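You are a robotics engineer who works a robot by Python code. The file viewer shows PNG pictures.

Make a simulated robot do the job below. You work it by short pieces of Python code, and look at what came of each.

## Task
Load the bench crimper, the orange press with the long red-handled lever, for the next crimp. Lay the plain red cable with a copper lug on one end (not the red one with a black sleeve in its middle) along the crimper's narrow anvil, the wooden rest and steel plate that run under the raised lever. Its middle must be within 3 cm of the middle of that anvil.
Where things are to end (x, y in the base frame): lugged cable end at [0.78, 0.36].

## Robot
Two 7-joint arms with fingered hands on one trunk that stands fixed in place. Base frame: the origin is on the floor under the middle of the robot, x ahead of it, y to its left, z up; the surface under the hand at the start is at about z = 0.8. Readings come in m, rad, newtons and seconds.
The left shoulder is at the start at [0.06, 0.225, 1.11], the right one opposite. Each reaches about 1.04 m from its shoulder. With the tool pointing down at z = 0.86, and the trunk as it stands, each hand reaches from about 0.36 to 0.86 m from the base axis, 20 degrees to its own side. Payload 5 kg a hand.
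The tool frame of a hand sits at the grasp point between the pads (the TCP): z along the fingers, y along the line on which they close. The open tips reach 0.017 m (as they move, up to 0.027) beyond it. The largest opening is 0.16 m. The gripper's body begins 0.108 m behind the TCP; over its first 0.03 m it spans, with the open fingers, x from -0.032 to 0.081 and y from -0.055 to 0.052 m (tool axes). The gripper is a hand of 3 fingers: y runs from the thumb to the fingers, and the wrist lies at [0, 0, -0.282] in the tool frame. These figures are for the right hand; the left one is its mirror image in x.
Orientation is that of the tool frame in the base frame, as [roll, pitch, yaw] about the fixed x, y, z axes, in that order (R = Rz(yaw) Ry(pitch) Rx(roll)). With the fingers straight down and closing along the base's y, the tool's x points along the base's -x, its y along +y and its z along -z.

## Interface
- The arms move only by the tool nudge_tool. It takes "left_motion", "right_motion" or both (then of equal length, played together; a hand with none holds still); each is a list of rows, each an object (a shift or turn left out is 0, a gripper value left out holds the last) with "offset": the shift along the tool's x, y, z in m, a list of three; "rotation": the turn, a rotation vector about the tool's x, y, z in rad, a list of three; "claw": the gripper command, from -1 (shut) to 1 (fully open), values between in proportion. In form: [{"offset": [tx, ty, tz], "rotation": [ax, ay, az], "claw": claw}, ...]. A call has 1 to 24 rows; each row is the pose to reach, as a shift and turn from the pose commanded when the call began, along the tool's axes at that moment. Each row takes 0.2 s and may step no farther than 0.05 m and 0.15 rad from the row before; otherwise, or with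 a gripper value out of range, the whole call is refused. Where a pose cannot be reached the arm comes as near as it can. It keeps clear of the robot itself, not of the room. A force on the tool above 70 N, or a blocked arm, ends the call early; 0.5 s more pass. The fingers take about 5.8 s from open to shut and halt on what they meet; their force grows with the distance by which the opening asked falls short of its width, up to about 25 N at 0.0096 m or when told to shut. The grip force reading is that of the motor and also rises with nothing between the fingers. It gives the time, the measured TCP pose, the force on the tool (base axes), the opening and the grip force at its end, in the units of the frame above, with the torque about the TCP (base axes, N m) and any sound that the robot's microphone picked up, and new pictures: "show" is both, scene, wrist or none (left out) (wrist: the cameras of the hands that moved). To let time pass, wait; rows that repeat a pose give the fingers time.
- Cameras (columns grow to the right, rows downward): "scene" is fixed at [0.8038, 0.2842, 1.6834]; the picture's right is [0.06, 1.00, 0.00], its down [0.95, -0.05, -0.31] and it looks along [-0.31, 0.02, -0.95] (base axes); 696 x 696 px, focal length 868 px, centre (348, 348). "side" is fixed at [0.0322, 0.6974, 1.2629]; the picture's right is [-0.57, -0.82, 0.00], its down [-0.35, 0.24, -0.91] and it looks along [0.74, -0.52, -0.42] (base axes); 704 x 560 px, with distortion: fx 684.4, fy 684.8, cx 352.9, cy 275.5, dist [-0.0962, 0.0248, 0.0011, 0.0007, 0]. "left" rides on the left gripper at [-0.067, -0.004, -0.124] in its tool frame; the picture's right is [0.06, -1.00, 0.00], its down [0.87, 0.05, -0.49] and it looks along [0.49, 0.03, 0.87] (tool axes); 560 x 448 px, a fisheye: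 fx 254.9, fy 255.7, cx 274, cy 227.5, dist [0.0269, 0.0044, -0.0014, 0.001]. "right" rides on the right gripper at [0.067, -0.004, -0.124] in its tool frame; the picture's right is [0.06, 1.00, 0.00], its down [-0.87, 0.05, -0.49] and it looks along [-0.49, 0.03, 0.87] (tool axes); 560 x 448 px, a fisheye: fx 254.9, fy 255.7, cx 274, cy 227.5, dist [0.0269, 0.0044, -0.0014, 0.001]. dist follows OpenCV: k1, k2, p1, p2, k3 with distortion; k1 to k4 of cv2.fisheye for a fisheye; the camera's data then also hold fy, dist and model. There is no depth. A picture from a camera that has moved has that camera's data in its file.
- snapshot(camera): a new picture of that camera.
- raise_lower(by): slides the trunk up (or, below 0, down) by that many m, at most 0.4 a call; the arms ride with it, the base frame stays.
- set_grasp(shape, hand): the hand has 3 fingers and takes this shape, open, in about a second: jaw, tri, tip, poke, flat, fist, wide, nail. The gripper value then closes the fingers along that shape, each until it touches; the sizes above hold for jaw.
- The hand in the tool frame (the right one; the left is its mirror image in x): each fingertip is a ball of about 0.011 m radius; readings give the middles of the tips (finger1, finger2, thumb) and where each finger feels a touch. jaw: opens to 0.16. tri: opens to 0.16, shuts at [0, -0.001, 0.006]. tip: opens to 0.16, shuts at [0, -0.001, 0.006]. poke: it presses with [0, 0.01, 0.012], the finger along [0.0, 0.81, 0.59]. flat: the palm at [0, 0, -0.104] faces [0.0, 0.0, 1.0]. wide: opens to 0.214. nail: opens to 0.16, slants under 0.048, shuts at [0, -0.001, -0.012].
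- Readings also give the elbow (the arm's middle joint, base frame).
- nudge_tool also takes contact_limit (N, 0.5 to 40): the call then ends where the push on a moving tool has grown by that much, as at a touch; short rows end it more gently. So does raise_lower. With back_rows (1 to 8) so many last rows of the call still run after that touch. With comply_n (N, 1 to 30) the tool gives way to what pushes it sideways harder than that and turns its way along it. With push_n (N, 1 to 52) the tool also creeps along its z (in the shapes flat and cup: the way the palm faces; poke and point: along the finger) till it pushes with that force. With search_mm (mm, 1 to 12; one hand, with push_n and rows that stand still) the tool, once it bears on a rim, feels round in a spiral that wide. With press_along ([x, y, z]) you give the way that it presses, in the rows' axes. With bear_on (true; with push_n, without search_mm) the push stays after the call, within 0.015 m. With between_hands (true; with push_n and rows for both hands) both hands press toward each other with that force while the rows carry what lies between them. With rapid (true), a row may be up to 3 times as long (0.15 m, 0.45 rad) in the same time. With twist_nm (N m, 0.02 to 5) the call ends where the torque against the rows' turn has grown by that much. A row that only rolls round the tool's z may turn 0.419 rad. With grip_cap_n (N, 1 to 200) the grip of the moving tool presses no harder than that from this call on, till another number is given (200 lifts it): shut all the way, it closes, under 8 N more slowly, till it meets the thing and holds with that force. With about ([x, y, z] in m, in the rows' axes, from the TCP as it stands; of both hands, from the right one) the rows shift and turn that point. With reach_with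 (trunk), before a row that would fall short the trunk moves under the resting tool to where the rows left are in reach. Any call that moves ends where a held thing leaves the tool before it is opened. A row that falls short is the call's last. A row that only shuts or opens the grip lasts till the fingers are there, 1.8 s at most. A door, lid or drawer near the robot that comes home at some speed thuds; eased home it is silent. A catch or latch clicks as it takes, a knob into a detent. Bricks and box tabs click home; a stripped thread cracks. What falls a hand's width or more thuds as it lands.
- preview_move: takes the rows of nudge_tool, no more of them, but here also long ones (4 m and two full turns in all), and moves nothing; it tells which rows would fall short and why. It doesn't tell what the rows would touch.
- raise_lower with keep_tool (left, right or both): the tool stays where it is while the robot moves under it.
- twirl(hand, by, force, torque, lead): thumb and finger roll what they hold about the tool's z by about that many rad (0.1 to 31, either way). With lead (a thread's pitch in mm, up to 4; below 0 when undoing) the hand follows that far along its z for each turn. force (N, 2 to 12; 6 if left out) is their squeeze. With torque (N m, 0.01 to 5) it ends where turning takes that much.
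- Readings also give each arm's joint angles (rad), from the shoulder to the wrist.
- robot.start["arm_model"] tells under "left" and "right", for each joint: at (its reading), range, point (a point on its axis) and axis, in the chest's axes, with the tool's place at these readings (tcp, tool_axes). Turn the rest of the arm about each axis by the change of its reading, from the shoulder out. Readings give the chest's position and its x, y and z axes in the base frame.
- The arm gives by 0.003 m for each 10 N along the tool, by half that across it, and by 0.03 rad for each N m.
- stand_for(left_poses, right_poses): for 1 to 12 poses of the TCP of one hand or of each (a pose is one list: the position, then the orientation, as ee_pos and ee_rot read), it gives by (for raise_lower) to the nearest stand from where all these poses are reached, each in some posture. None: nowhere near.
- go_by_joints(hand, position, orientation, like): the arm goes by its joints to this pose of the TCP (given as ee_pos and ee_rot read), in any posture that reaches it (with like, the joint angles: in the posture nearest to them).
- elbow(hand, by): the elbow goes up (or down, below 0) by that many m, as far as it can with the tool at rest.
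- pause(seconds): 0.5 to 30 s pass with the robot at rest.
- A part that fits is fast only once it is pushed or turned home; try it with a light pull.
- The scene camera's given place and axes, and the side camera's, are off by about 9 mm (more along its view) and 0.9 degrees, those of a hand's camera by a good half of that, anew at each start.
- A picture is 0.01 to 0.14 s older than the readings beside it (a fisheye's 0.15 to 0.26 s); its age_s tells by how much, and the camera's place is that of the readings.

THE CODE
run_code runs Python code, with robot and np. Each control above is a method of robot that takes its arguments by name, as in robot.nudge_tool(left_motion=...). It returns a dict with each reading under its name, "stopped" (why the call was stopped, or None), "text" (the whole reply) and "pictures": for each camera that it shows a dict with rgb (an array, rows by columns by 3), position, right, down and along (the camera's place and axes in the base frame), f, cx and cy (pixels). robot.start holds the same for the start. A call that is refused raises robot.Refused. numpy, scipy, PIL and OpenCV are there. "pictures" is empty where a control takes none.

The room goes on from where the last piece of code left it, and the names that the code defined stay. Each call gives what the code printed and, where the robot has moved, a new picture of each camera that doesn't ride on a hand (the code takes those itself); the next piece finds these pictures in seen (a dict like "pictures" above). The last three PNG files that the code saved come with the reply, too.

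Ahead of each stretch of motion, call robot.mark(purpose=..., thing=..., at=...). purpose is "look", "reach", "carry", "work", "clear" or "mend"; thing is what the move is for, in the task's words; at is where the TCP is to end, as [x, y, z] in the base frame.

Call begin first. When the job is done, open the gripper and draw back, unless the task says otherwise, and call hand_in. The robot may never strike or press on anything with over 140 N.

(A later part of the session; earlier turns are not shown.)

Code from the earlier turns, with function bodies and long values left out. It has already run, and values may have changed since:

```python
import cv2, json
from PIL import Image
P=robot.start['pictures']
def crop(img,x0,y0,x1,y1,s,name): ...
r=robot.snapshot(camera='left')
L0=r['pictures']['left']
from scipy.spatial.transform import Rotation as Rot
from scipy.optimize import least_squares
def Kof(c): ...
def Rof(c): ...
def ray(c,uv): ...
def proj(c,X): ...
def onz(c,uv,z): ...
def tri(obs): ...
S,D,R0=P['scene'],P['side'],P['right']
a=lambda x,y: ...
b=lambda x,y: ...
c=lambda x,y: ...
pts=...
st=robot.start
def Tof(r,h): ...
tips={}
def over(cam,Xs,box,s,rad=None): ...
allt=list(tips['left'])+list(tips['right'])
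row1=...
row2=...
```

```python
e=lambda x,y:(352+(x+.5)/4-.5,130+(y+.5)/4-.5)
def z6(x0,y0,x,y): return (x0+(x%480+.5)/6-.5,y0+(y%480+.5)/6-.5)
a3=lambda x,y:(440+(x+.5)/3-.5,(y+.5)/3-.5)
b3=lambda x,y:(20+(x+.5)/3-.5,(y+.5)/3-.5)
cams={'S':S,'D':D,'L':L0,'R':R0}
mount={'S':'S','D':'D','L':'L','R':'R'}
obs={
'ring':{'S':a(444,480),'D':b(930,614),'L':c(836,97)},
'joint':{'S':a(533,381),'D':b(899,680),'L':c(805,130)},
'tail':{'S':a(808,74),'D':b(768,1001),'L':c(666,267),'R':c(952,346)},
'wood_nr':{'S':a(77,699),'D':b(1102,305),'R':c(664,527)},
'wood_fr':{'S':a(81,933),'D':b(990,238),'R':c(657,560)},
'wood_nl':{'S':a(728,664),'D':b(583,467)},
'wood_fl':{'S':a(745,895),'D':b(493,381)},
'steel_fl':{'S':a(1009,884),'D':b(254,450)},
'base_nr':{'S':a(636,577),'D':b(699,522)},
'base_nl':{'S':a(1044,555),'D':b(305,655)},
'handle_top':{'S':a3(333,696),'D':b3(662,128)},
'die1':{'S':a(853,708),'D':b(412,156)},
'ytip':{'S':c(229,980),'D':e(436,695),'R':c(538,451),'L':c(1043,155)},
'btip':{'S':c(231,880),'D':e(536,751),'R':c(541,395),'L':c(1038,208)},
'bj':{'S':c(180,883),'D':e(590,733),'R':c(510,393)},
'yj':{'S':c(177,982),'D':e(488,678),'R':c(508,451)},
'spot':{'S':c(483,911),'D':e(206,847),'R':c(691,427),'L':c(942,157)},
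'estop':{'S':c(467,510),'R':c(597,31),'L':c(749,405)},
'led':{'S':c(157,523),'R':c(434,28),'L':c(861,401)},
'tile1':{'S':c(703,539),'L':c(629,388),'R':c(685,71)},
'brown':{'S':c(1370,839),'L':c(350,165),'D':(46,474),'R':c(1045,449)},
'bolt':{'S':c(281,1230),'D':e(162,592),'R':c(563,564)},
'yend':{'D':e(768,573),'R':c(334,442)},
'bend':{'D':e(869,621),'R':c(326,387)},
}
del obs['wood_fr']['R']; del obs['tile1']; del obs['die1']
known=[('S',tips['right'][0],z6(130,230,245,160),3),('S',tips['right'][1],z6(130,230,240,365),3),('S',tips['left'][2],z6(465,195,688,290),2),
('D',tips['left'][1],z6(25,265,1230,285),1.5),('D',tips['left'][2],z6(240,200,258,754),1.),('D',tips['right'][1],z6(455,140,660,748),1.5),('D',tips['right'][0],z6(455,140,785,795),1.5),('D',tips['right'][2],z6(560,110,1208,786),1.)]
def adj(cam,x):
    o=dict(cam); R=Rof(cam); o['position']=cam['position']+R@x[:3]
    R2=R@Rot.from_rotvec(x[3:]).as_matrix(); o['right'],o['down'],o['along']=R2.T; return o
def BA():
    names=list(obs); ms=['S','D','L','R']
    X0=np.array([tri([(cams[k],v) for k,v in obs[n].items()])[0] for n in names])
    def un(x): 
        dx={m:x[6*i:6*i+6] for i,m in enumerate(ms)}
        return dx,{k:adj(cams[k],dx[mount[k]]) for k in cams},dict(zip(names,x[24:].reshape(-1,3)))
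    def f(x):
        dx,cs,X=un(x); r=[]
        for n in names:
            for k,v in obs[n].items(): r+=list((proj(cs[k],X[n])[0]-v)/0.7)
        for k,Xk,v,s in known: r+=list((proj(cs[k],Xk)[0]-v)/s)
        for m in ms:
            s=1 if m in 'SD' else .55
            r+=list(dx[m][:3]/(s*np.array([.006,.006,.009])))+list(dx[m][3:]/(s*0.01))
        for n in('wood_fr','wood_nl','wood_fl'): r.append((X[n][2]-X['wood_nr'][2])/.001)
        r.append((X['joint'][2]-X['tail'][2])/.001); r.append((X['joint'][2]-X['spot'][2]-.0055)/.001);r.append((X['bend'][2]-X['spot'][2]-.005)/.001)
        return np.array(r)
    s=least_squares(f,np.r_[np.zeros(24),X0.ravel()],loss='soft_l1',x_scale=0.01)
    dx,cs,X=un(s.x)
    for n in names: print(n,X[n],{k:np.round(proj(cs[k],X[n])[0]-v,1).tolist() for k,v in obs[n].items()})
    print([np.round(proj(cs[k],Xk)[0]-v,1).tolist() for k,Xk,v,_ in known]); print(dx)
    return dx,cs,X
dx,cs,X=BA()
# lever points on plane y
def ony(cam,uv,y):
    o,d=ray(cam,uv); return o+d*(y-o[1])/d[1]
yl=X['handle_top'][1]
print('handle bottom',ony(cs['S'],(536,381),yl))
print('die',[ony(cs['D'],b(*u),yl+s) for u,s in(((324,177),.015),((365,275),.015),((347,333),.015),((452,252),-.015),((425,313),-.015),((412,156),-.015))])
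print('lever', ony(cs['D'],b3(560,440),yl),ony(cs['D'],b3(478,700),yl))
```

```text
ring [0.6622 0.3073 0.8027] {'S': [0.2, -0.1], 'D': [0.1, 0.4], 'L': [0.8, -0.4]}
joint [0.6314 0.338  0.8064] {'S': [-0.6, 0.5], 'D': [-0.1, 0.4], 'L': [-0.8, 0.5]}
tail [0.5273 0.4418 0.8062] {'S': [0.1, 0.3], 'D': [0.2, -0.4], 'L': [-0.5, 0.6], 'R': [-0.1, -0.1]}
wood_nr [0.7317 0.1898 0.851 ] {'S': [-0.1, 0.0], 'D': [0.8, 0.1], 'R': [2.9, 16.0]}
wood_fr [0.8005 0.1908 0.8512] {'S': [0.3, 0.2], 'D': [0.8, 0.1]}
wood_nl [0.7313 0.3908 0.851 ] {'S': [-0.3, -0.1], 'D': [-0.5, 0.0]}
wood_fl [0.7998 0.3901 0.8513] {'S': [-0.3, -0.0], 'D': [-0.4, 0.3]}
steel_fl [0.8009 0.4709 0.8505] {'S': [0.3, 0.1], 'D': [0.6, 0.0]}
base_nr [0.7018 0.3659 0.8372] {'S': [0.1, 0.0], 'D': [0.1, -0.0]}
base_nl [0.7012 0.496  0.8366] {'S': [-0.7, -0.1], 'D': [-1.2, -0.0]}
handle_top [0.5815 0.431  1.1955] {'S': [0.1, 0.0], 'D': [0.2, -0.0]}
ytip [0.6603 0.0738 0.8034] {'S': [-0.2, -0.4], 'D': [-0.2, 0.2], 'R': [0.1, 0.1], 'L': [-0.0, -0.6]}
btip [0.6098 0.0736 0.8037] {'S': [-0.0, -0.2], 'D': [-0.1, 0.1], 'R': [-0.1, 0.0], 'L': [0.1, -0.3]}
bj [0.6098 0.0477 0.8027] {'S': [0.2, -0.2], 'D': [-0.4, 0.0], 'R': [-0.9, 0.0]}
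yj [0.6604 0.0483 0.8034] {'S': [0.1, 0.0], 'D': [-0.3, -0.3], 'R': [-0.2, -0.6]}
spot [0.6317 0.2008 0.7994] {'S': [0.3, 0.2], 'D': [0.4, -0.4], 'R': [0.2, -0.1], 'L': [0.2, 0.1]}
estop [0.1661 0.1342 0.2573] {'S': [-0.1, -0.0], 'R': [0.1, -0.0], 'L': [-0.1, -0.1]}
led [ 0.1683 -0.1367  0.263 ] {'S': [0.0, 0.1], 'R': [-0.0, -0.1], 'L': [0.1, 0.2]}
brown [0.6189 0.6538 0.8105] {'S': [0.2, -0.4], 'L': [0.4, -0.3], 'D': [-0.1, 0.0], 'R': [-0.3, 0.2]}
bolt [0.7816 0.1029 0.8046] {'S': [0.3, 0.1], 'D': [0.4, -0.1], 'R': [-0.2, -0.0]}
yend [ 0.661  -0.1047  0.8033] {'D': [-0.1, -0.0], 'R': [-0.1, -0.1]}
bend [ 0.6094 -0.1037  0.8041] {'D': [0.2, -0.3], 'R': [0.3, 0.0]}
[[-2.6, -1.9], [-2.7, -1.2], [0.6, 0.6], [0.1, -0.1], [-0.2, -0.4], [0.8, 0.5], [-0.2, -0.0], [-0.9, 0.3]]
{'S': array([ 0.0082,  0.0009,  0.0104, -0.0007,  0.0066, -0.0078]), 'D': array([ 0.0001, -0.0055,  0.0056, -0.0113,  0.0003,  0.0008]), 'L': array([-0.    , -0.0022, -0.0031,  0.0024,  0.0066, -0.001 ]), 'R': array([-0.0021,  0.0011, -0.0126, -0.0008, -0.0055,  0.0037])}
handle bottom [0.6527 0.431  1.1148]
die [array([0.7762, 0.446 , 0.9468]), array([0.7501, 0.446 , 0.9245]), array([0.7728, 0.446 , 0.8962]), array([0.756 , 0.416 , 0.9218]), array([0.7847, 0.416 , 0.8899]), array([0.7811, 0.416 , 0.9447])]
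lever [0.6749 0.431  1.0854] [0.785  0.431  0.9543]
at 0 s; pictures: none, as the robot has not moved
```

```python
obs['wood_nr']['R']=c(667,559); obs['wood_fr']['R']=c(658,615)
dx,cs,X=BA()
def Rdown(th): # tool x along azimuth th, z down
    x=np.array([np.cos(th),np.sin(th),0]); z=np.array([0,0,-1.]); return np.array([x,np.cross(z,x),z]).T
def rows_from(p0,R0_,poses,claw=None):
    out=[]
    for i,(p,R) in enumerate(poses):
        d={'offset':(R0_.T@(np.array(p)-p0)).tolist(),'rotation':Rot.from_matrix(R0_.T@R).as_rotvec().tolist()}
        if claw is not None: d['claw']=float(claw if np.isscalar(claw) else claw[i])
        out.append(d)
    return out
u=X['ring']-X['tail'];u[2]=0;u/=np.linalg.norm(u); thc=np.arctan2(u[1],u[0]); mid=X['tail']+u*0.1
print(np.degrees(thc),mid,np.linalg.norm(X['ring']-X['tail']))
p0,Rs=Tof(st,'left')
D_=np.radians
way=[([.47,.48,.97],120),([.46,.43,.92],50),([.49,.385,.875],-15),([.598,.371,.84],-45),([.598,.371,.80],-45),([.598,.371,.83],-45),([.61,.30,.88],0),([.68,.28,.885],70),([.77,.31,.875],90),([.77,.348,.85],90)]
pv=robot.preview_move(left_motion=rows_from(p0,Rs,[(p,Rdown(D_(t))) for p,t in way]))
print(pv)
pv=robot.preview_move(left_motion=rows_from(p0,Rs,[(p,Rdown(D_(t))) for p,t in way[:5]]))
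print(pv)
```

```text
ring [0.6622 0.3074 0.803 ] {'S': [0.2, -0.1], 'D': [0.1, 0.4], 'L': [0.8, -0.4]}
joint [0.6315 0.3382 0.8066] {'S': [-0.6, 0.5], 'D': [-0.1, 0.4], 'L': [-0.8, 0.5]}
tail [0.5274 0.4418 0.8063] {'S': [0.0, 0.4], 'D': [0.2, -0.4], 'L': [-0.5, 0.6], 'R': [-0.0, -0.1]}
wood_nr [0.7319 0.1901 0.8515] {'S': [-0.1, 0.1], 'D': [0.7, -0.0], 'R': [1.6, 0.3]}
wood_fr [0.8004 0.1913 0.8517] {'S': [0.6, 0.1], 'D': [0.6, 0.0], 'R': [-0.6, 0.0]}
wood_nl [0.7313 0.3909 0.8514] {'S': [-0.3, -0.1], 'D': [-0.5, -0.1]}
wood_fl [0.7997 0.3902 0.8518] {'S': [-0.3, -0.0], 'D': [-0.4, 0.2]}
steel_fl [0.8008 0.4709 0.8509] {'S': [0.3, 0.1], 'D': [0.6, 0.0]}
base_nr [0.7018 0.366  0.8375] {'S': [0.1, 0.0], 'D': [0.1, -0.0]}
base_nl [0.7012 0.4961 0.8369] {'S': [-0.7, -0.1], 'D': [-1.2, -0.0]}
handle_top [0.5815 0.4309 1.1955] {'S': [0.1, 0.0], 'D': [0.1, -0.0]}
ytip [0.6603 0.0739 0.8036] {'S': [-0.3, -0.4], 'D': [-0.1, 0.2], 'R': [0.1, 0.2], 'L': [-0.0, -0.6]}
btip [0.6098 0.0737 0.8038] {'S': [-0.1, -0.2], 'D': [-0.1, 0.2], 'R': [-0.0, 0.1], 'L': [0.1, -0.3]}
bj [0.6099 0.048  0.8029] {'S': [0.1, -0.2], 'D': [-0.4, 0.0], 'R': [-0.9, 0.1]}
yj [0.6604 0.0485 0.8035] {'S': [0.0, 0.0], 'D': [-0.3, -0.3], 'R': [-0.2, -0.5]}
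spot [0.6317 0.2009 0.7996] {'S': [0.2, 0.2], 'D': [0.4, -0.4], 'R': [0.3, -0.1], 'L': [0.2, 0.1]}
estop [0.1665 0.1346 0.2581] {'S': [-0.1, -0.0], 'R': [0.1, -0.0], 'L': [-0.1, -0.1]}
led [ 0.1689 -0.136   0.2639] {'S': [0.1, 0.1], 'R': [-0.1, -0.1], 'L': [0.1, 0.2]}
brown [0.6189 0.6538 0.8108] {'S': [0.2, -0.3], 'L': [0.4, -0.3], 'D': [-0.1, 0.1], 'R': [-0.2, 0.1]}
bolt [0.7816 0.1031 0.8048] {'S': [0.3, 0.1], 'D': [0.5, -0.0], 'R': [-0.1, 0.1]}
yend [ 0.6607 -0.1041  0.8037] {'D': [-0.1, -0.0], 'R': [-0.1, -0.1]}
bend [ 0.6093 -0.1033  0.8043] {'D': [0.2, -0.3], 'R': [0.3, 0.0]}
[[-2.7, -1.9], [-2.8, -1.2], [0.6, 0.7], [0.1, -0.1], [-0.2, -0.4], [0.8, 0.5], [-0.2, -0.1], [-0.9, 0.2]]
{'S': array([ 0.008 ,  0.0008,  0.0105, -0.0007,  0.0069, -0.008 ]), 'D': array([ 0.0003, -0.0051,  0.0057, -0.0106,  0.0001,  0.0014]), 'L': array([-0.    , -0.0022, -0.0031,  0.0025,  0.0065, -0.001 ]), 'R': array([-0.0025,  0.0012, -0.012 , -0.0005, -0.0046,  0.004 ])}
-44.91796673176891 [0.5982 0.3712 0.8063] 0.19040468845180622
{'stopped': None, 'text': 'left hand would fall short: row 7, 8 (row 7: the arm would meet the other arm; short by 0.036 m and 0.332 rad; another posture of the arm reaches the last pose; with reach_with the robot looks for a place from which the rows are in reach)\nleft fingertips at the last pose, as now bent (base frame): [[0.86, 0.333, 0.844], [0.86, 0.363, 0.844], [0.677, 0.348, 0.845]]', 'left hand would fall short': 'row 7, 8 (row 7: the arm would meet the other arm; short by 0.036 m and 0.332 rad; another posture of the arm reaches the last pose; with reach_with the robot looks for a place from which the rows are in reach)', 'left fingertips at the last pose, as now bent (base frame)': [[0.86, 0.333, 0.844], [0.86, 0.363, 0.844], [0.677, 0.348, 0.845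]], 'pictures': {}}
{'stopped': None, 'text': 'every row is in reach\nleft fingertips at the last pose, as now bent (base frame): [[0.522, 0.317, 0.794], [0.543, 0.296, 0.794], [0.662, 0.436, 0.795]]', 'every row is in reach': '', 'left fingertips at the last pose, as now bent (base frame)': [[0.522, 0.317, 0.794], [0.543, 0.296, 0.794], [0.662, 0.436, 0.795]], 'pictures': {}}
at 0 s; pictures: scene, side
```

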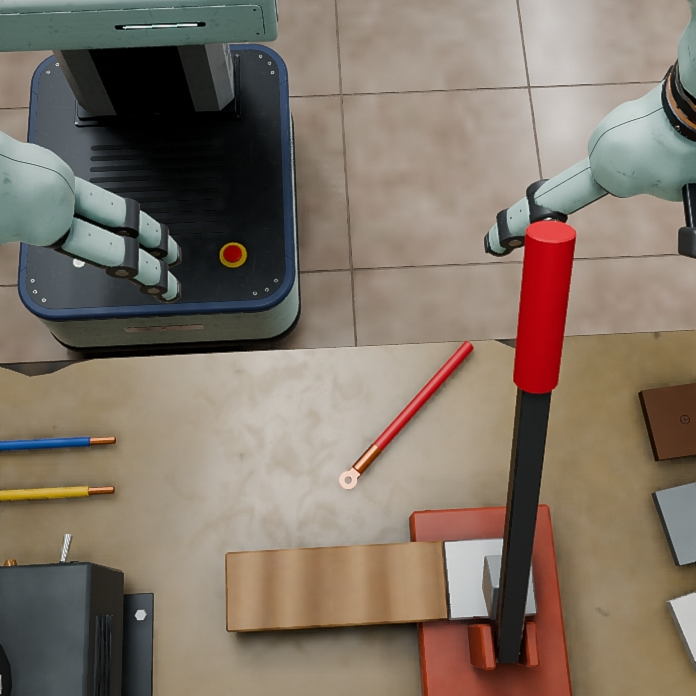

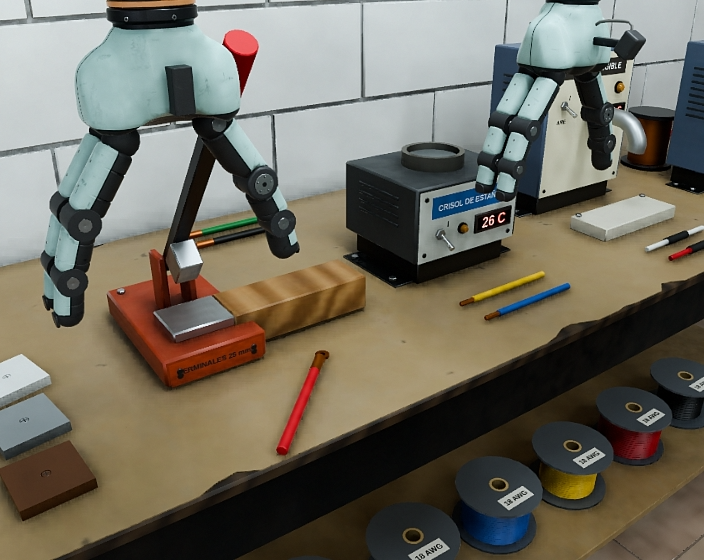

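```python
am=st['arm_model']['left']; chest=np.array(st['chest position'])
def FK(q,chest=chest):
    R=np.eye(3);t=np.zeros(3);P_=[];A_=[]
    for i in range(7):
        p=np.array(am['point'][i]);ax=np.array(am['axis'][i]);ax=ax/np.linalg.norm(ax)
        P_.append(R@p+t+chest);A_.append(R@ax)
        Ri=Rot.from_rotvec(ax*(q[i]-am['at'][i])).as_matrix()
        t=R@(p-Ri@p)+t;R=R@Ri
    return R@np.array(am['tcp'])+t+chest,R@np.array(am['tool_axes']).T,np.array(P_),np.array(A_)
def IK(q,p,R):
    q=np.array(q,float)
    for _ in range(30):
        pp,RR,P_,A_=FK(q); er=np.r_[p-pp,Rot.from_matrix(R@RR.T).as_rotvec()]
        if np.abs(er).max()<1e-5:break
        J=np.vstack([np.cross(A_,pp-P_).T,A_.T]); q+=np.linalg.pinv(J)@er
    return q
LA=np.array([.5815,.431,1.1955]);LB=np.array([.825,.431,.91])
lev=np.linspace(LA,LB,80)
def dseg(a_,b_): return np.linalg.norm(np.linspace(a_,b_,40)[:,None]-lev[None],axis=2).min()
def sim(way,q=None,p=None,t=180):
    q=np.array(am['at']) if q is None else q; p=p0 if p is None else p
    for pn,tn in way:
        for s in np.linspace(0,1,11)[1:]:
            q=IK(q,p+(np.array(pn)-p)*s,Rdown(D_(t+(tn-t)*s)))
        p=np.array(pn);t=tn;pp,RR,P_,A_=FK(q)
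        print(pn,tn,q.round(2),'elb',P_[3].round(3),'a6',A_[5].round(2),'fore %.3f hand %.3f'%(dseg(P_[4],P_[5]),dseg(P_[5],pp)))
sim(way)
for mids in ([([.635,.33,.86],-20),([.68,.31,.88],30),([.74,.31,.88],80)],[([.63,.34,.85],-25),([.68,.325,.875],20),([.74,.32,.875],75)],[([.625,.32,.85],-30),([.68,.30,.875],20),([.74,.30,.875],75)]):
    w=way[:6]+mids+[([.77,.335,.872],90),([.77,.348,.85],90)]
    print(robot.preview_move(left_motion=rows_from(p0,Rs,[(p,Rdown(D_(t))) for p,t in w]))['text'])
```

```text
[0.47, 0.48, 0.97] 120 [ 0.48  0.24  0.05  1.9  -0.71  1.04  0.07] elb [0.18  0.412 1.446] a6 [-0.38  0.78  0.5 ] fore 0.134 hand 0.122
[0.46, 0.43, 0.92] 50 [ 0.56  0.29  0.21  2.06 -0.81  0.88 -0.88] elb [0.193 0.423 1.436] a6 [-0.16  0.85  0.5 ] fore 0.122 hand 0.121
[0.49, 0.385, 0.875] -15 [ 0.59  0.44  0.35  2.05 -0.99  0.85 -1.73] elb [0.238 0.441 1.401] a6 [0.09 0.86 0.5 ] fore 0.110 hand 0.110
[0.598, 0.371, 0.84] -45 [ 0.52  0.71  0.4   1.7  -1.1   1.02 -2.27] elb [0.318 0.445 1.328] a6 [0.07 0.86 0.5 ] fore 0.060 hand 0.070
[0.598, 0.371, 0.8] -45 [ 0.53  0.78  0.37  1.7  -1.13  0.95 -2.22] elb [0.333 0.448 1.306] a6 [0.12 0.86 0.5 ] fore 0.075 hand 0.086
[0.598, 0.371, 0.83] -45 [ 0.52  0.73  0.39  1.7  -1.11  1.   -2.26] elb [0.322 0.446 1.323] a6 [0.09 0.86 0.5 ] fore 0.064 hand 0.073
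[0.61, 0.3, 0.88] 0 [ 0.32  0.67  0.32  1.7  -1.    1.06 -1.44] elb [0.329 0.397 1.357] a6 [0.11 0.86 0.5 ] fore 0.111 hand 0.131
[0.68, 0.28, 0.885] 70 [ 0.13  0.8   0.12  1.41 -0.85  1.16 -0.39] elb [0.373 0.345 1.334] a6 [-0.04  0.87  0.5 ] fore 0.130 hand 0.151
[0.77, 0.31, 0.875] 90 [ 0.11  1.06  0.05  0.88 -0.83  1.43 -0.34] elb [0.427 0.317 1.25 ] a6 [-0.29  0.82  0.5 ] fore 0.113 hand 0.121
[0.77, 0.348, 0.85] 90 [ 0.17  1.09  0.05  0.84 -0.82  1.41 -0.39] elb [0.429 0.335 1.231] a6 [-0.33  0.8   0.5 ] fore 0.082 hand 0.083
left hand would fall short: row 7 (row 7: the arm would meet the other arm; short by 0.005 m and 0.035 rad; another posture of the arm reaches the last pose; with reach_with the robot looks for a place from which the rows are in reach)
left fingertips at the last pose, as now bent (base frame): [[0.86, 0.333, 0.844], [0.86, 0.363, 0.844], [0.677, 0.348, 0.845]]
every row is in reach
left fingertips at the last pose, as now bent (base frame): [[0.86, 0.333, 0.844], [0.86, 0.363, 0.844], [0.677, 0.348, 0.845]]
every row is in reach
left fingertips at the last pose, as now bent (base frame): [[0.86, 0.333, 0.844], [0.86, 0.363, 0.844], [0.677, 0.348, 0.845]]
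at 0 s; pictures: scene, side
```

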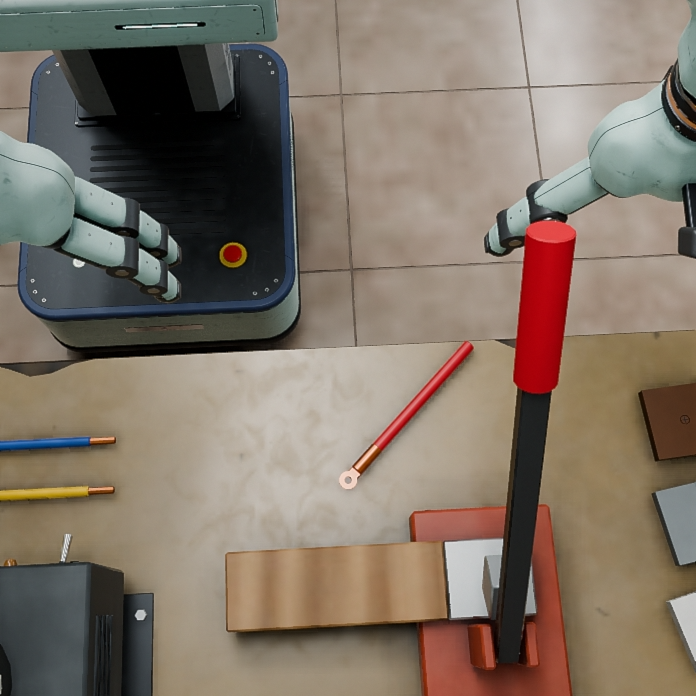

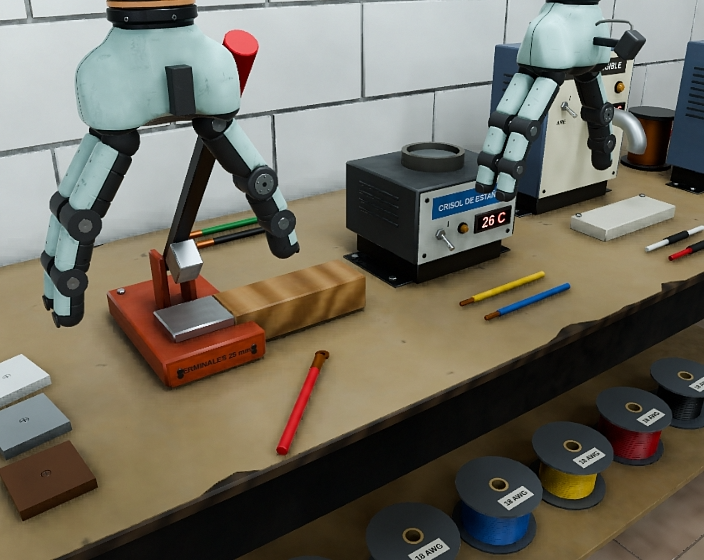

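```python
from scipy.interpolate import CubicSpline,PchipInterpolator
def Rl(th,lean=0,roll=0): # deg; lean>0: wrist toward tool -x (the cable's tail)
    return Rdown(D_(th))@Rot.from_euler('y',lean,degrees=True).as_matrix()@Rot.from_euler('x',roll,degrees=True).as_matrix()
import itertools
cam_pts=np.array(list(itertools.product((-.05,-.075,-.1),(-.025,0,.025),(-.105,-.14,-.17))))
fin_pts=np.array([(x,y,z) for x in(-.03,0,.03) for y,z in((.104,.017),(-.104,.017),(.104,-.03),(-.104,-.03),(.085,-.06),(-.085,-.06),(.057,-.11),(-.057,-.11),(.057,-.16),(-.057,-.16))])
def check(poses,q,every=2):
    for i,(p,R) in enumerate(poses):
        q=IK(q,np.array(p),R);pp,RR,P_,A_=FK(q)
        dd=lambda Q:np.linalg.norm((p+Q@R.T)[:,None]-lev[None],axis=2).min()
        if i%every==every-1 or i==len(poses)-1: print(i,np.round(p,3),'q7 %.2f'%q[6],'elb',P_[3].round(3),'fore %.3f axis %.3f cam %.3f fing %.3f'%(dseg(P_[4],P_[5]),dseg(P_[5],pp),dd(cam_pts),dd(fin_pts)))
    return q
def unwrap(rows):
    prev=np.zeros(3)
    for r in rows:
        v=np.array(r['rotation']);n=np.linalg.norm(v)
        if n>1e-6:
            w=v*(n-2*np.pi)/n
            if np.linalg.norm(w-prev)<np.linalg.norm(v-prev): v=w
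        r['rotation']=v.tolist();prev=v
    return rows
def steps(rows):
    o=np.array([[0,0,0]]+[r['offset'] for r in rows]);v=np.array([[0,0,0]]+[r['rotation'] for r in rows])
    return np.linalg.norm(np.diff(o,axis=0),axis=1).max(),np.linalg.norm(np.diff(v,axis=0),axis=1).max()
def bez(C,s):
    C=np.array(C,float)
    while len(C)>1: C=C[:-1]*(1-s)+C[1:]*s
    return C[0]
w=np.r_[.5,np.ones(22),.6];ss=np.cumsum(w)/w.sum()
C=[p0,[.47,.51,.99],[.45,.40,.89],[.525,.385,.86]]
poses1=[(bez(C,s),Rl(180-190*s,7*s)) for s in ss]
q1=check(poses1,np.array(am['at']))
rows1=unwrap(rows_from(p0,Rs,poses1,claw=-0.68));print(steps(rows1))
print(robot.preview_move(left_motion=rows1)['text'])
for ln in (6,10):
    rest=[([.585,.374,.83],Rl(-45,ln)),([.598,.371,.82],Rl(-45,ln)),([.598,.371,.80],Rl(-45,ln)),([.598,.371,.82],Rl(-45,ln)),([.625,.325,.845],Rl(-30,ln)),([.68,.305,.875],Rl(20,ln)),([.74,.305,.875],Rl(75,ln)),([.77,.33,.87],Rl(90,ln)),([.77,.348,.85],Rl(90,ln))]
    check(rest,q1,1)
    print(robot.preview_move(left_motion=unwrap(rows_from(p0,Rs,poses1[3::4]+rest)))['text'])
```

```text
1 [0.507 0.523 1.029] q7 0.69 elb [0.198 0.41  1.441] fore 0.164 axis 0.117 cam 0.046 fing 0.064
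3 [0.497 0.514 1.014] q7 0.46 elb [0.194 0.411 1.442] fore 0.151 axis 0.115 cam 0.018 fing 0.088
5 [0.488 0.502 0.997] q7 0.25 elb [0.191 0.411 1.443] fore 0.137 axis 0.111 cam 0.026 fing 0.098
7 [0.482 0.488 0.979] q7 0.06 elb [0.189 0.412 1.444] fore 0.124 axis 0.108 cam 0.059 fing 0.081
9 [0.477 0.472 0.961] q7 -0.13 elb [0.19  0.412 1.443] fore 0.115 axis 0.106 cam 0.096 fing 0.082
11 [0.475 0.456 0.943] q7 -0.30 elb [0.193 0.413 1.441] fore 0.112 axis 0.108 cam 0.127 fing 0.099
13 [0.476 0.439 0.925] q7 -0.47 elb [0.199 0.415 1.438] fore 0.114 axis 0.113 cam 0.159 fing 0.106
15 [0.479 0.424 0.908] q7 -0.64 elb [0.207 0.418 1.433] fore 0.119 axis 0.119 cam 0.186 fing 0.120
17 [0.486 0.41  0.892] q7 -0.83 elb [0.216 0.423 1.425] fore 0.124 axis 0.124 cam 0.207 fing 0.142
19 [0.497 0.398 0.879] q7 -1.05 elb [0.226 0.429 1.415] fore 0.125 axis 0.125 cam 0.219 fing 0.163
21 [0.511 0.389 0.867] q7 -1.31 elb [0.237 0.439 1.403] fore 0.121 axis 0.121 cam 0.215 fing 0.156
23 [0.525 0.385 0.86 ] q7 -1.55 elb [0.245 0.449 1.39 ] fore 0.113 axis 0.113 cam 0.205 fing 0.140
(np.float64(0.01229151362842823), np.float64(0.14416364284169264))
every row is in reach
left fingertips at the last pose, as now bent (base frame): [[0.494, 0.298, 0.852], [0.523, 0.293, 0.856], [0.54, 0.475, 0.855]]
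0 [0.585 0.374 0.83 ] q7 -2.24 elb [0.294 0.47  1.329] fore 0.076 axis 0.078 cam 0.151 fing 0.095
1 [0.598 0.371 0.82 ] q7 -2.24 elb [0.306 0.469 1.317] fore 0.074 axis 0.076 cam 0.148 fing 0.093
2 [0.598 0.371 0.8  ] q7 -2.21 elb [0.314 0.47  1.306] fore 0.085 axis 0.087 cam 0.161 fing 0.105
3 [0.598 0.371 0.82 ] q7 -2.24 elb [0.306 0.469 1.317] fore 0.074 axis 0.076 cam 0.148 fing 0.093
4 [0.625 0.325 0.845] q7 -1.91 elb [0.325 0.435 1.33 ] fore 0.078 axis 0.097 cam 0.133 fing 0.086
5 [0.68  0.305 0.875] q7 -1.09 elb [0.357 0.378 1.336] fore 0.109 axis 0.134 cam 0.150 fing 0.076
6 [0.74  0.305 0.875] q7 -0.37 elb [0.407 0.32  1.292] fore 0.133 axis 0.138 cam 0.184 fing 0.101
7 [0.77 0.33 0.87] q7 -0.29 elb [0.429 0.309 1.25 ] fore 0.121 axis 0.111 cam 0.162 fing 0.086
8 [0.77  0.348 0.85 ] q7 -0.30 elb [0.431 0.319 1.237] fore 0.105 axis 0.095 cam 0.144 fing 0.067
every row is in reach
left fingertips at the last pose, as now bent (base frame): [[0.86, 0.333, 0.842], [0.86, 0.363, 0.846], [0.677, 0.348, 0.845]]
0 [0.585 0.374 0.83 ] q7 -2.26 elb [0.282 0.482 1.329] fore 0.084 axis 0.084 cam 0.161 fing 0.099
1 [0.598 0.371 0.82 ] q7 -2.26 elb [0.294 0.48  1.317] fore 0.081 axis 0.081 cam 0.158 fing 0.096
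2 [0.598 0.371 0.8  ] q7 -2.23 elb [0.302 0.482 1.306] fore 0.094 axis 0.094 cam 0.171 fing 0.109
3 [0.598 0.371 0.82 ] q7 -2.26 elb [0.294 0.48  1.317] fore 0.081 axis 0.081 cam 0.158 fing 0.096
4 [0.625 0.325 0.845] q7 -1.88 elb [0.314 0.443 1.336] fore 0.080 axis 0.094 cam 0.141 fing 0.087
5 [0.68  0.305 0.875] q7 -0.98 elb [0.35  0.371 1.349] fore 0.119 axis 0.140 cam 0.159 fing 0.083
6 [0.74  0.305 0.875] q7 -0.31 elb [0.407 0.303 1.3  ] fore 0.152 axis 0.145 cam 0.193 fing 0.112
7 [0.77 0.33 0.87] q7 -0.25 elb [0.431 0.293 1.253] fore 0.140 axis 0.115 cam 0.169 fing 0.091
8 [0.77  0.348 0.85 ] q7 -0.26 elb [0.433 0.303 1.242] fore 0.124 axis 0.101 cam 0.150 fing 0.071
every row is in reach
left fingertips at the last pose, as now bent (base frame): [[0.86, 0.334, 0.841], [0.86, 0.364, 0.847], [0.677, 0.349, 0.845]]
at 0 s; pictures: scene, side
```

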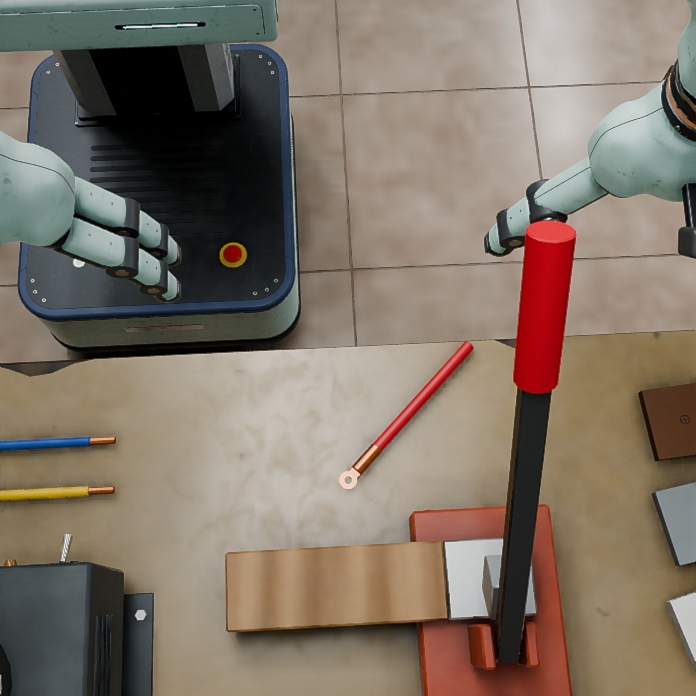

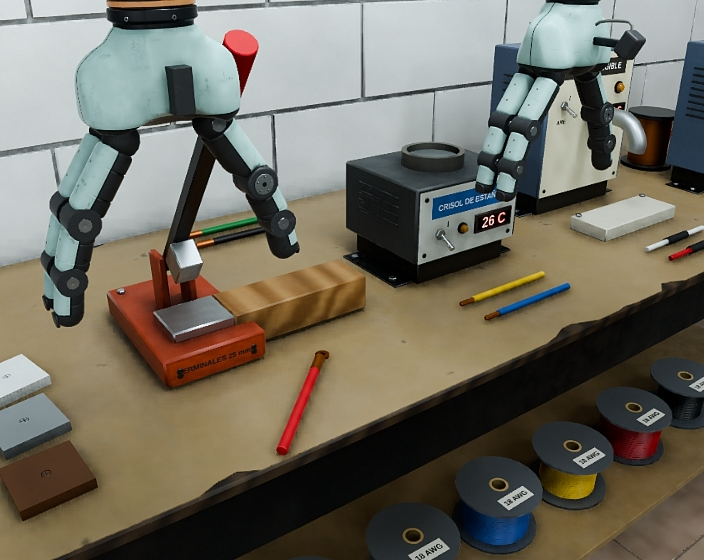

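```python
C=[p0,[.42,.55,.95],[.44,.39,.885],[.535,.375,.86]]
wp=np.r_[.6,1.3,1.7,1.8,np.linspace(1.7,.45,20)];sp=np.cumsum(wp)/wp.sum()
w=np.r_[.3,.7,np.ones(21),.6];ss=np.cumsum(w)/w.sum()
def Rw(th,tilt): # world tilt of wrist toward azimuth 215 deg
    az=D_(215);ax=np.cross([0,0,1.],[np.cos(az),np.sin(az),0])
    return Rot.from_rotvec(ax*D_(tilt)).as_matrix()@Rdown(D_(th))
poses1=[(bez(C,s2),Rw(180-190*s,5*s)) for s,s2 in zip(ss,sp)]
q1=check(poses1,np.array(am['at']),1)
rows1=unwrap(rows_from(p0,Rs,poses1,claw=-0.68));print(steps(rows1))
print(robot.preview_move(left_motion=rows1)['text'])
for tl in (6,8):
    rest=[([.585,.372,.83],Rw(-45,tl)),([.598,.371,.82],Rw(-45,tl)),([.598,.371,.80],Rw(-45,tl)),([.598,.371,.82],Rw(-45,tl)),([.625,.335,.845],Rw(-30,tl)),([.68,.315,.875],Rw(20,tl*.7)),([.74,.305,.875],Rl(75,3)),([.77,.33,.87],Rl(90,2)),([.77,.348,.85],Rl(90,2))]
    check(rest,q1,1)
    print(robot.preview_move(left_motion=unwrap(rows_from(p0,Rs,poses1[3::4]+rest)))['text'])
```

```text
0 [0.509 0.529 1.033] q7 0.84 elb [0.199 0.41  1.441] fore 0.170 axis 0.121 cam 0.068 fing 0.060
1 [0.497 0.529 1.02 ] q7 0.75 elb [0.192 0.411 1.443] fore 0.168 axis 0.130 cam 0.059 fing 0.075
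2 [0.483 0.527 1.005] q7 0.64 elb [0.184 0.413 1.445] fore 0.165 axis 0.138 cam 0.048 fing 0.098
3 [0.472 0.522 0.988] q7 0.53 elb [0.179 0.414 1.446] fore 0.161 axis 0.143 cam 0.054 fing 0.121
4 [0.463 0.513 0.974] q7 0.43 elb [0.176 0.414 1.447] fore 0.157 axis 0.145 cam 0.066 fing 0.142
5 [0.458 0.503 0.96 ] q7 0.34 elb [0.176 0.414 1.447] fore 0.153 axis 0.145 cam 0.072 fing 0.135
6 [0.454 0.491 0.948] q7 0.25 elb [0.177 0.415 1.446] fore 0.148 axis 0.144 cam 0.086 fing 0.129
7 [0.453 0.479 0.937] q7 0.17 elb [0.179 0.415 1.445] fore 0.143 axis 0.141 cam 0.106 fing 0.125
8 [0.454 0.467 0.927] q7 0.09 elb [0.183 0.416 1.443] fore 0.139 axis 0.138 cam 0.128 fing 0.124
9 [0.456 0.455 0.918] q7 0.01 elb [0.189 0.417 1.441] fore 0.135 axis 0.135 cam 0.143 fing 0.127
10 [0.459 0.444 0.91 ] q7 -0.07 elb [0.195 0.417 1.438] fore 0.132 axis 0.132 cam 0.155 fing 0.133
11 [0.463 0.433 0.902] q7 -0.16 elb [0.202 0.418 1.435] fore 0.129 axis 0.129 cam 0.166 fing 0.136
12 [0.468 0.423 0.896] q7 -0.24 elb [0.209 0.419 1.431] fore 0.126 axis 0.126 cam 0.177 fing 0.133
13 [0.474 0.414 0.89 ] q7 -0.33 elb [0.216 0.42  1.427] fore 0.124 axis 0.124 cam 0.187 fing 0.132
14 [0.48  0.406 0.885] q7 -0.43 elb [0.223 0.421 1.423] fore 0.122 axis 0.122 cam 0.196 fing 0.133
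15 [0.487 0.399 0.88 ] q7 -0.53 elb [0.23  0.422 1.418] fore 0.120 axis 0.120 cam 0.204 fing 0.137
16 [0.494 0.393 0.876] q7 -0.64 elb [0.237 0.423 1.414] fore 0.119 axis 0.119 cam 0.209 fing 0.142
17 [0.5   0.388 0.872] q7 -0.76 elb [0.243 0.425 1.409] fore 0.118 axis 0.118 cam 0.213 fing 0.149
18 [0.507 0.385 0.869] q7 -0.87 elb [0.248 0.426 1.405] fore 0.116 axis 0.116 cam 0.215 fing 0.157
19 [0.513 0.381 0.867] q7 -1.00 elb [0.253 0.428 1.4  ] fore 0.115 axis 0.115 cam 0.213 fing 0.161
20 [0.519 0.379 0.865] q7 -1.12 elb [0.257 0.43  1.396] fore 0.114 axis 0.114 cam 0.208 fing 0.150
21 [0.525 0.377 0.863] q7 -1.25 elb [0.261 0.432 1.392] fore 0.113 axis 0.113 cam 0.202 fing 0.140
22 [0.53  0.376 0.861] q7 -1.39 elb [0.264 0.433 1.388] fore 0.111 axis 0.112 cam 0.195 fing 0.132
23 [0.535 0.375 0.86 ] q7 -1.47 elb [0.268 0.435 1.385] fore 0.110 axis 0.111 cam 0.190 fing 0.126
(np.float64(0.021117533483807197), np.float64(0.1470422024928073))
every row is in reach
left fingertips at the last pose, as now bent (base frame): [[0.504, 0.288, 0.848], [0.533, 0.283, 0.849], [0.55, 0.466, 0.861]]
0 [0.585 0.372 0.83 ] q7 -2.04 elb [0.307 0.444 1.343] fore 0.092 axis 0.104 cam 0.149 fing 0.104
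1 [0.598 0.371 0.82 ] q7 -2.04 elb [0.318 0.443 1.331] fore 0.088 axis 0.102 cam 0.146 fing 0.101
2 [0.598 0.371 0.8  ] q7 -2.01 elb [0.327 0.444 1.32 ] fore 0.094 axis 0.111 cam 0.159 fing 0.113
3 [0.598 0.371 0.82 ] q7 -2.04 elb [0.318 0.443 1.331] fore 0.088 axis 0.102 cam 0.146 fing 0.101
4 [0.625 0.335 0.845] q7 -1.80 elb [0.333 0.418 1.336] fore 0.093 axis 0.117 cam 0.133 fing 0.091
5 [0.68  0.315 0.875] q7 -1.14 elb [0.361 0.384 1.326] fore 0.099 axis 0.125 cam 0.139 fing 0.065
6 [0.74  0.305 0.875] q7 -0.41 elb [0.407 0.334 1.284] fore 0.117 axis 0.133 cam 0.177 fing 0.093
7 [0.77 0.33 0.87] q7 -0.33 elb [0.427 0.327 1.244] fore 0.101 axis 0.105 cam 0.155 fing 0.077
8 [0.77  0.348 0.85 ] q7 -0.34 elb [0.429 0.335 1.231] fore 0.085 axis 0.087 cam 0.137 fing 0.062
every row is in reach
left fingertips at the last pose, as now bent (base frame): [[0.86, 0.333, 0.843], [0.86, 0.363, 0.844], [0.677, 0.348, 0.845]]
0 [0.585 0.372 0.83 ] q7 -1.96 elb [0.305 0.44  1.348] fore 0.100 axis 0.113 cam 0.153 fing 0.108
1 [0.598 0.371 0.82 ] q7 -1.97 elb [0.317 0.439 1.336] fore 0.095 axis 0.111 cam 0.150 fing 0.105
2 [0.598 0.371 0.8  ] q7 -1.93 elb [0.326 0.44  1.325] fore 0.100 axis 0.120 cam 0.163 fing 0.116
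3 [0.598 0.371 0.82 ] q7 -1.97 elb [0.317 0.439 1.336] fore 0.095 axis 0.111 cam 0.150 fing 0.105
4 [0.625 0.335 0.845] q7 -1.74 elb [0.331 0.415 1.341] fore 0.101 axis 0.124 cam 0.138 fing 0.095
5 [0.68  0.315 0.875] q7 -1.10 elb [0.359 0.384 1.329] fore 0.102 axis 0.128 cam 0.142 fing 0.068
6 [0.74  0.305 0.875] q7 -0.41 elb [0.407 0.336 1.283] fore 0.116 axis 0.133 cam 0.177 fing 0.093
7 [0.77 0.33 0.87] q7 -0.33 elb [0.427 0.328 1.243] fore 0.101 axis 0.105 cam 0.155 fing 0.077
8 [0.77  0.348 0.85 ] q7 -0.34 elb [0.429 0.336 1.23 ] fore 0.085 axis 0.087 cam 0.137 fing 0.062
every row is in reach
left fingertips at the last pose, as now bent (base frame): [[0.86, 0.333, 0.843], [0.86, 0.363, 0.844], [0.677, 0.348, 0.845]]
at 0 s; pictures: scene, side
```

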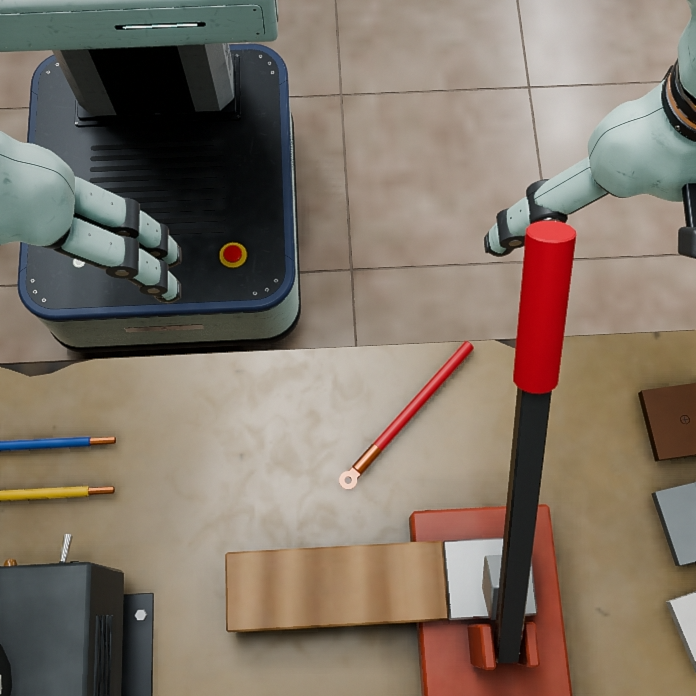

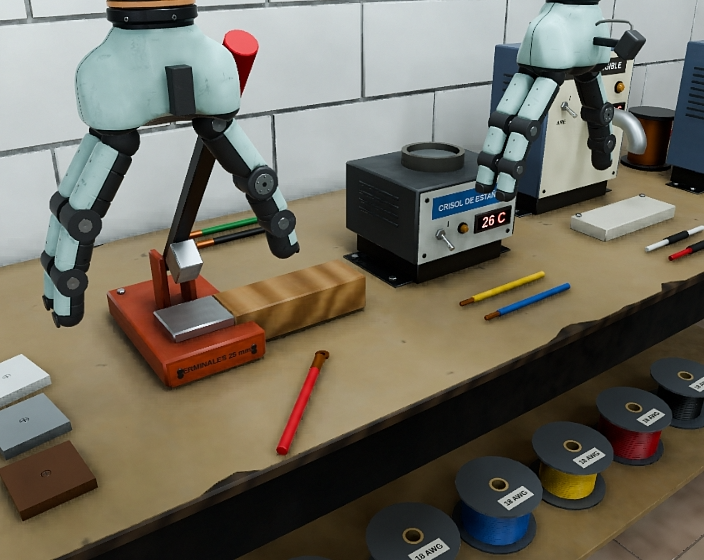

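```python
robot.mark(purpose='reach',thing='plain red cable with a copper lug',at=[0.598,0.371,0.803])
r=robot.set_grasp(shape='nail',hand='left')
print(r['left_fingertips'],r['left_ee_pos'],r['stopped'])
r=robot.nudge_tool(left_motion=rows1,show='wrist')
print(r['text'])
cmd=poses1[-1]
L1=robot.snapshot(camera='left')['pictures']['left']
crop(L1['rgb'],0,0,560,448,2,'c.png')
```

```text
[[-0.0157, 0.0904, 0.006], [0.0147, 0.0916, 0.006], [0.0002, -0.0919, 0.0047]] [0.5157, 0.5273, 1.0389] None
time: 6.1
left_ee_pos: [0.5342, 0.3746, 0.8584]
left_ee_rot: [-3.082, -0.061, -0.178]
left_contact_force: [-0.1, -0.2, 0.0]
left_torque: [0.01, 0.01, 0.02]
left_grip_width: 0.0258
left_gripper_force: 0.0
left_shape: nail
left_fingertips: [[-0.016, 0.0226, -0.0119], [0.0142, 0.0229, -0.0122], [0.0003, -0.0249, -0.0128]]
left_joint angles: [0.499, 0.517, 0.307, 2.0, -1.11, 0.789, -1.475]
left_elbow: [0.2668, 0.4323, 1.3894]
right_ee_pos: [0.5262, 0.0786, 1.038]
right_ee_rot: [3.14, -0.001, 3.141]
right_contact_force: [0.3, 0.9, 0.3]
right_torque: [0.0, 0.0, -0.03]
right_grip_width: 0.16
right_gripper_force: 0.0
right_shape: jaw
right_fingertips: [[0.0151, 0.0902, 0.0069], [-0.0149, 0.0898, 0.007], [-0.0004, -0.0921, 0.0053]]
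right_joint angles: [-0.707, 0.696, -0.082, 1.553, -0.623, 1.319, -1.166]
right_elbow: [0.2808, -0.1473, 1.4395]
left joints allow a turn about the tool's z of: [1.571, -6.283]
trunk travel left (down, up): [-0.498, 0.092]
chest position: [0.0, 0.0008, 1.1101]
chest axes: [[1.0, 0.0, -0.0002], [0.0, 1.0, -0.0003], [0.0002, 0.0003, 1.0]]
at 6 s; pictures: scene, side, c.png
```

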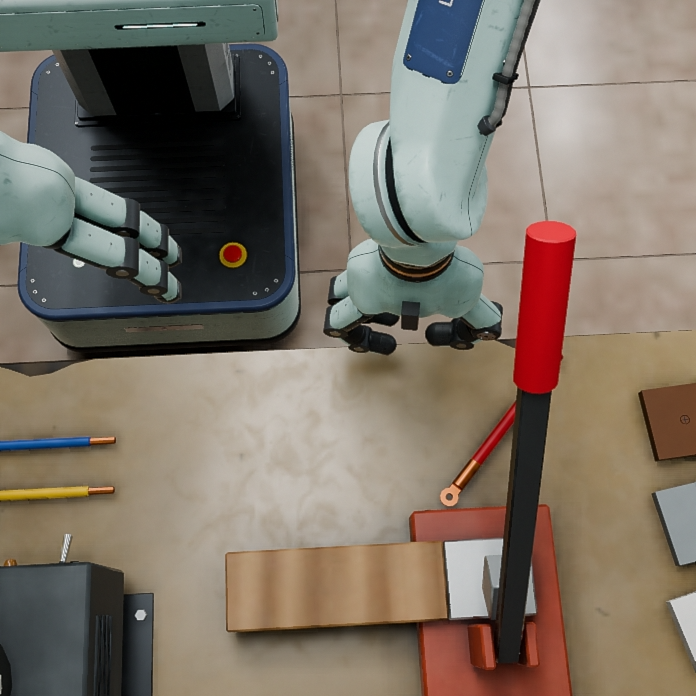

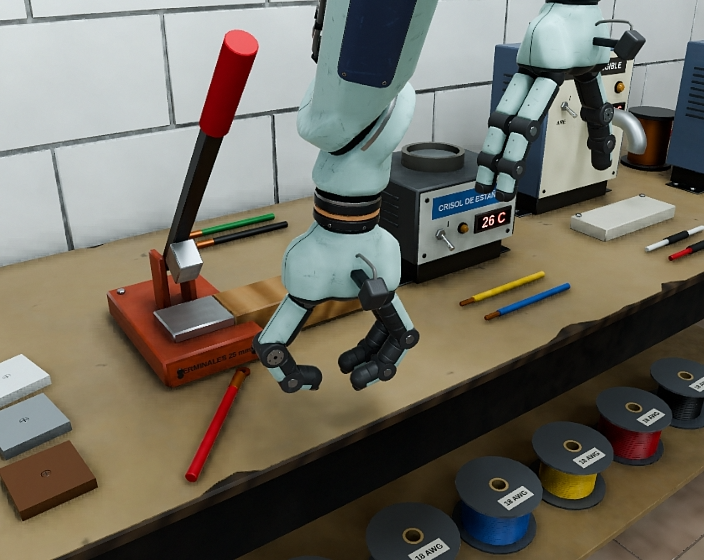

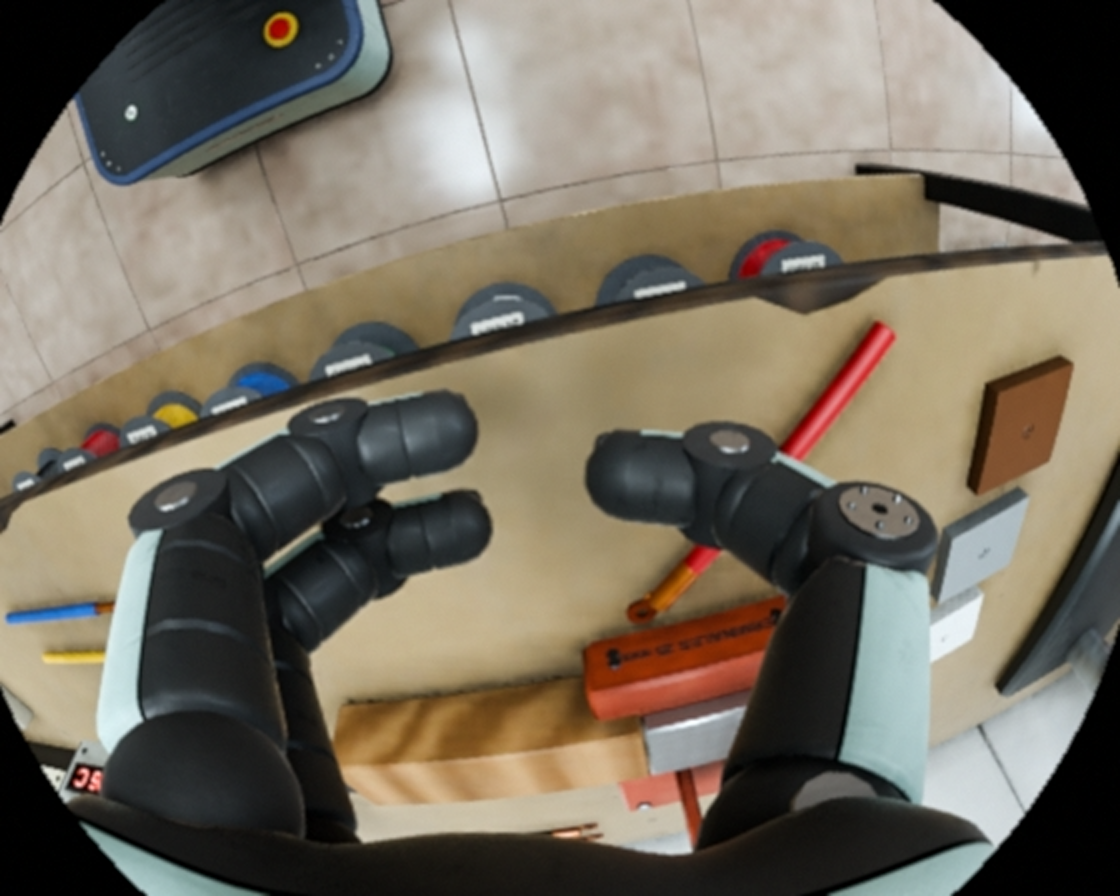

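```python
S1=adj(seen['scene'],dx['S']);D1=adj(seen['side'],dx['D']);L1a=adj(L1,dx['L'])
S1b=adj(robot.snapshot(camera='scene')['pictures']['scene'],dx['S'])
rr=robot.snapshot(camera='side');D1b=adj(rr['pictures']['side'],dx['D']);print(rr['text'][:200])
crop(S1b['rgb'],400,310,620,530,5,'a.png')
crop(D1b['rgb'],160,300,430,500,5,'b.png')
def redmask(im):
    im=im.astype(int);return (im[...,0]>90)&(im[...,0]>2.0*im[...,1])&(im[...,2]>0.8*im[...,1])
for im in(D1,D1b):
    m=redmask(im['rgb']);m[:392]=0;m[:,260:]=0;m[:,150]=0;m[490:]=0;m[:,:150]=0
    ys,xs=np.nonzero(m);print(len(xs),xs.mean(),ys.mean())
print('ring',tri([(S1,(450,496)),(D1,(244,372)),(L1a,c(642,611))]))
print('tail',tri([(D1,(191,478)),(L1a,c(884,328))]))
R1=adj(robot.snapshot(camera='right')['pictures']['right'],dx['R'])
crop(R1['rgb'],280,100,560,380,4,'c.png')
```

```text
taken
816 209.53308823529412 435.9889705882353
820 209.45365853658538 436.07682926829267
ring (array([0.6844, 0.4041, 0.8017]), [0.0045, 0.0022, 0.0063])
tail (array([0.5492, 0.5325, 0.7979]), [0.0002, 0.0002])
at 6 s; pictures: a.png, b.png, c.png
```

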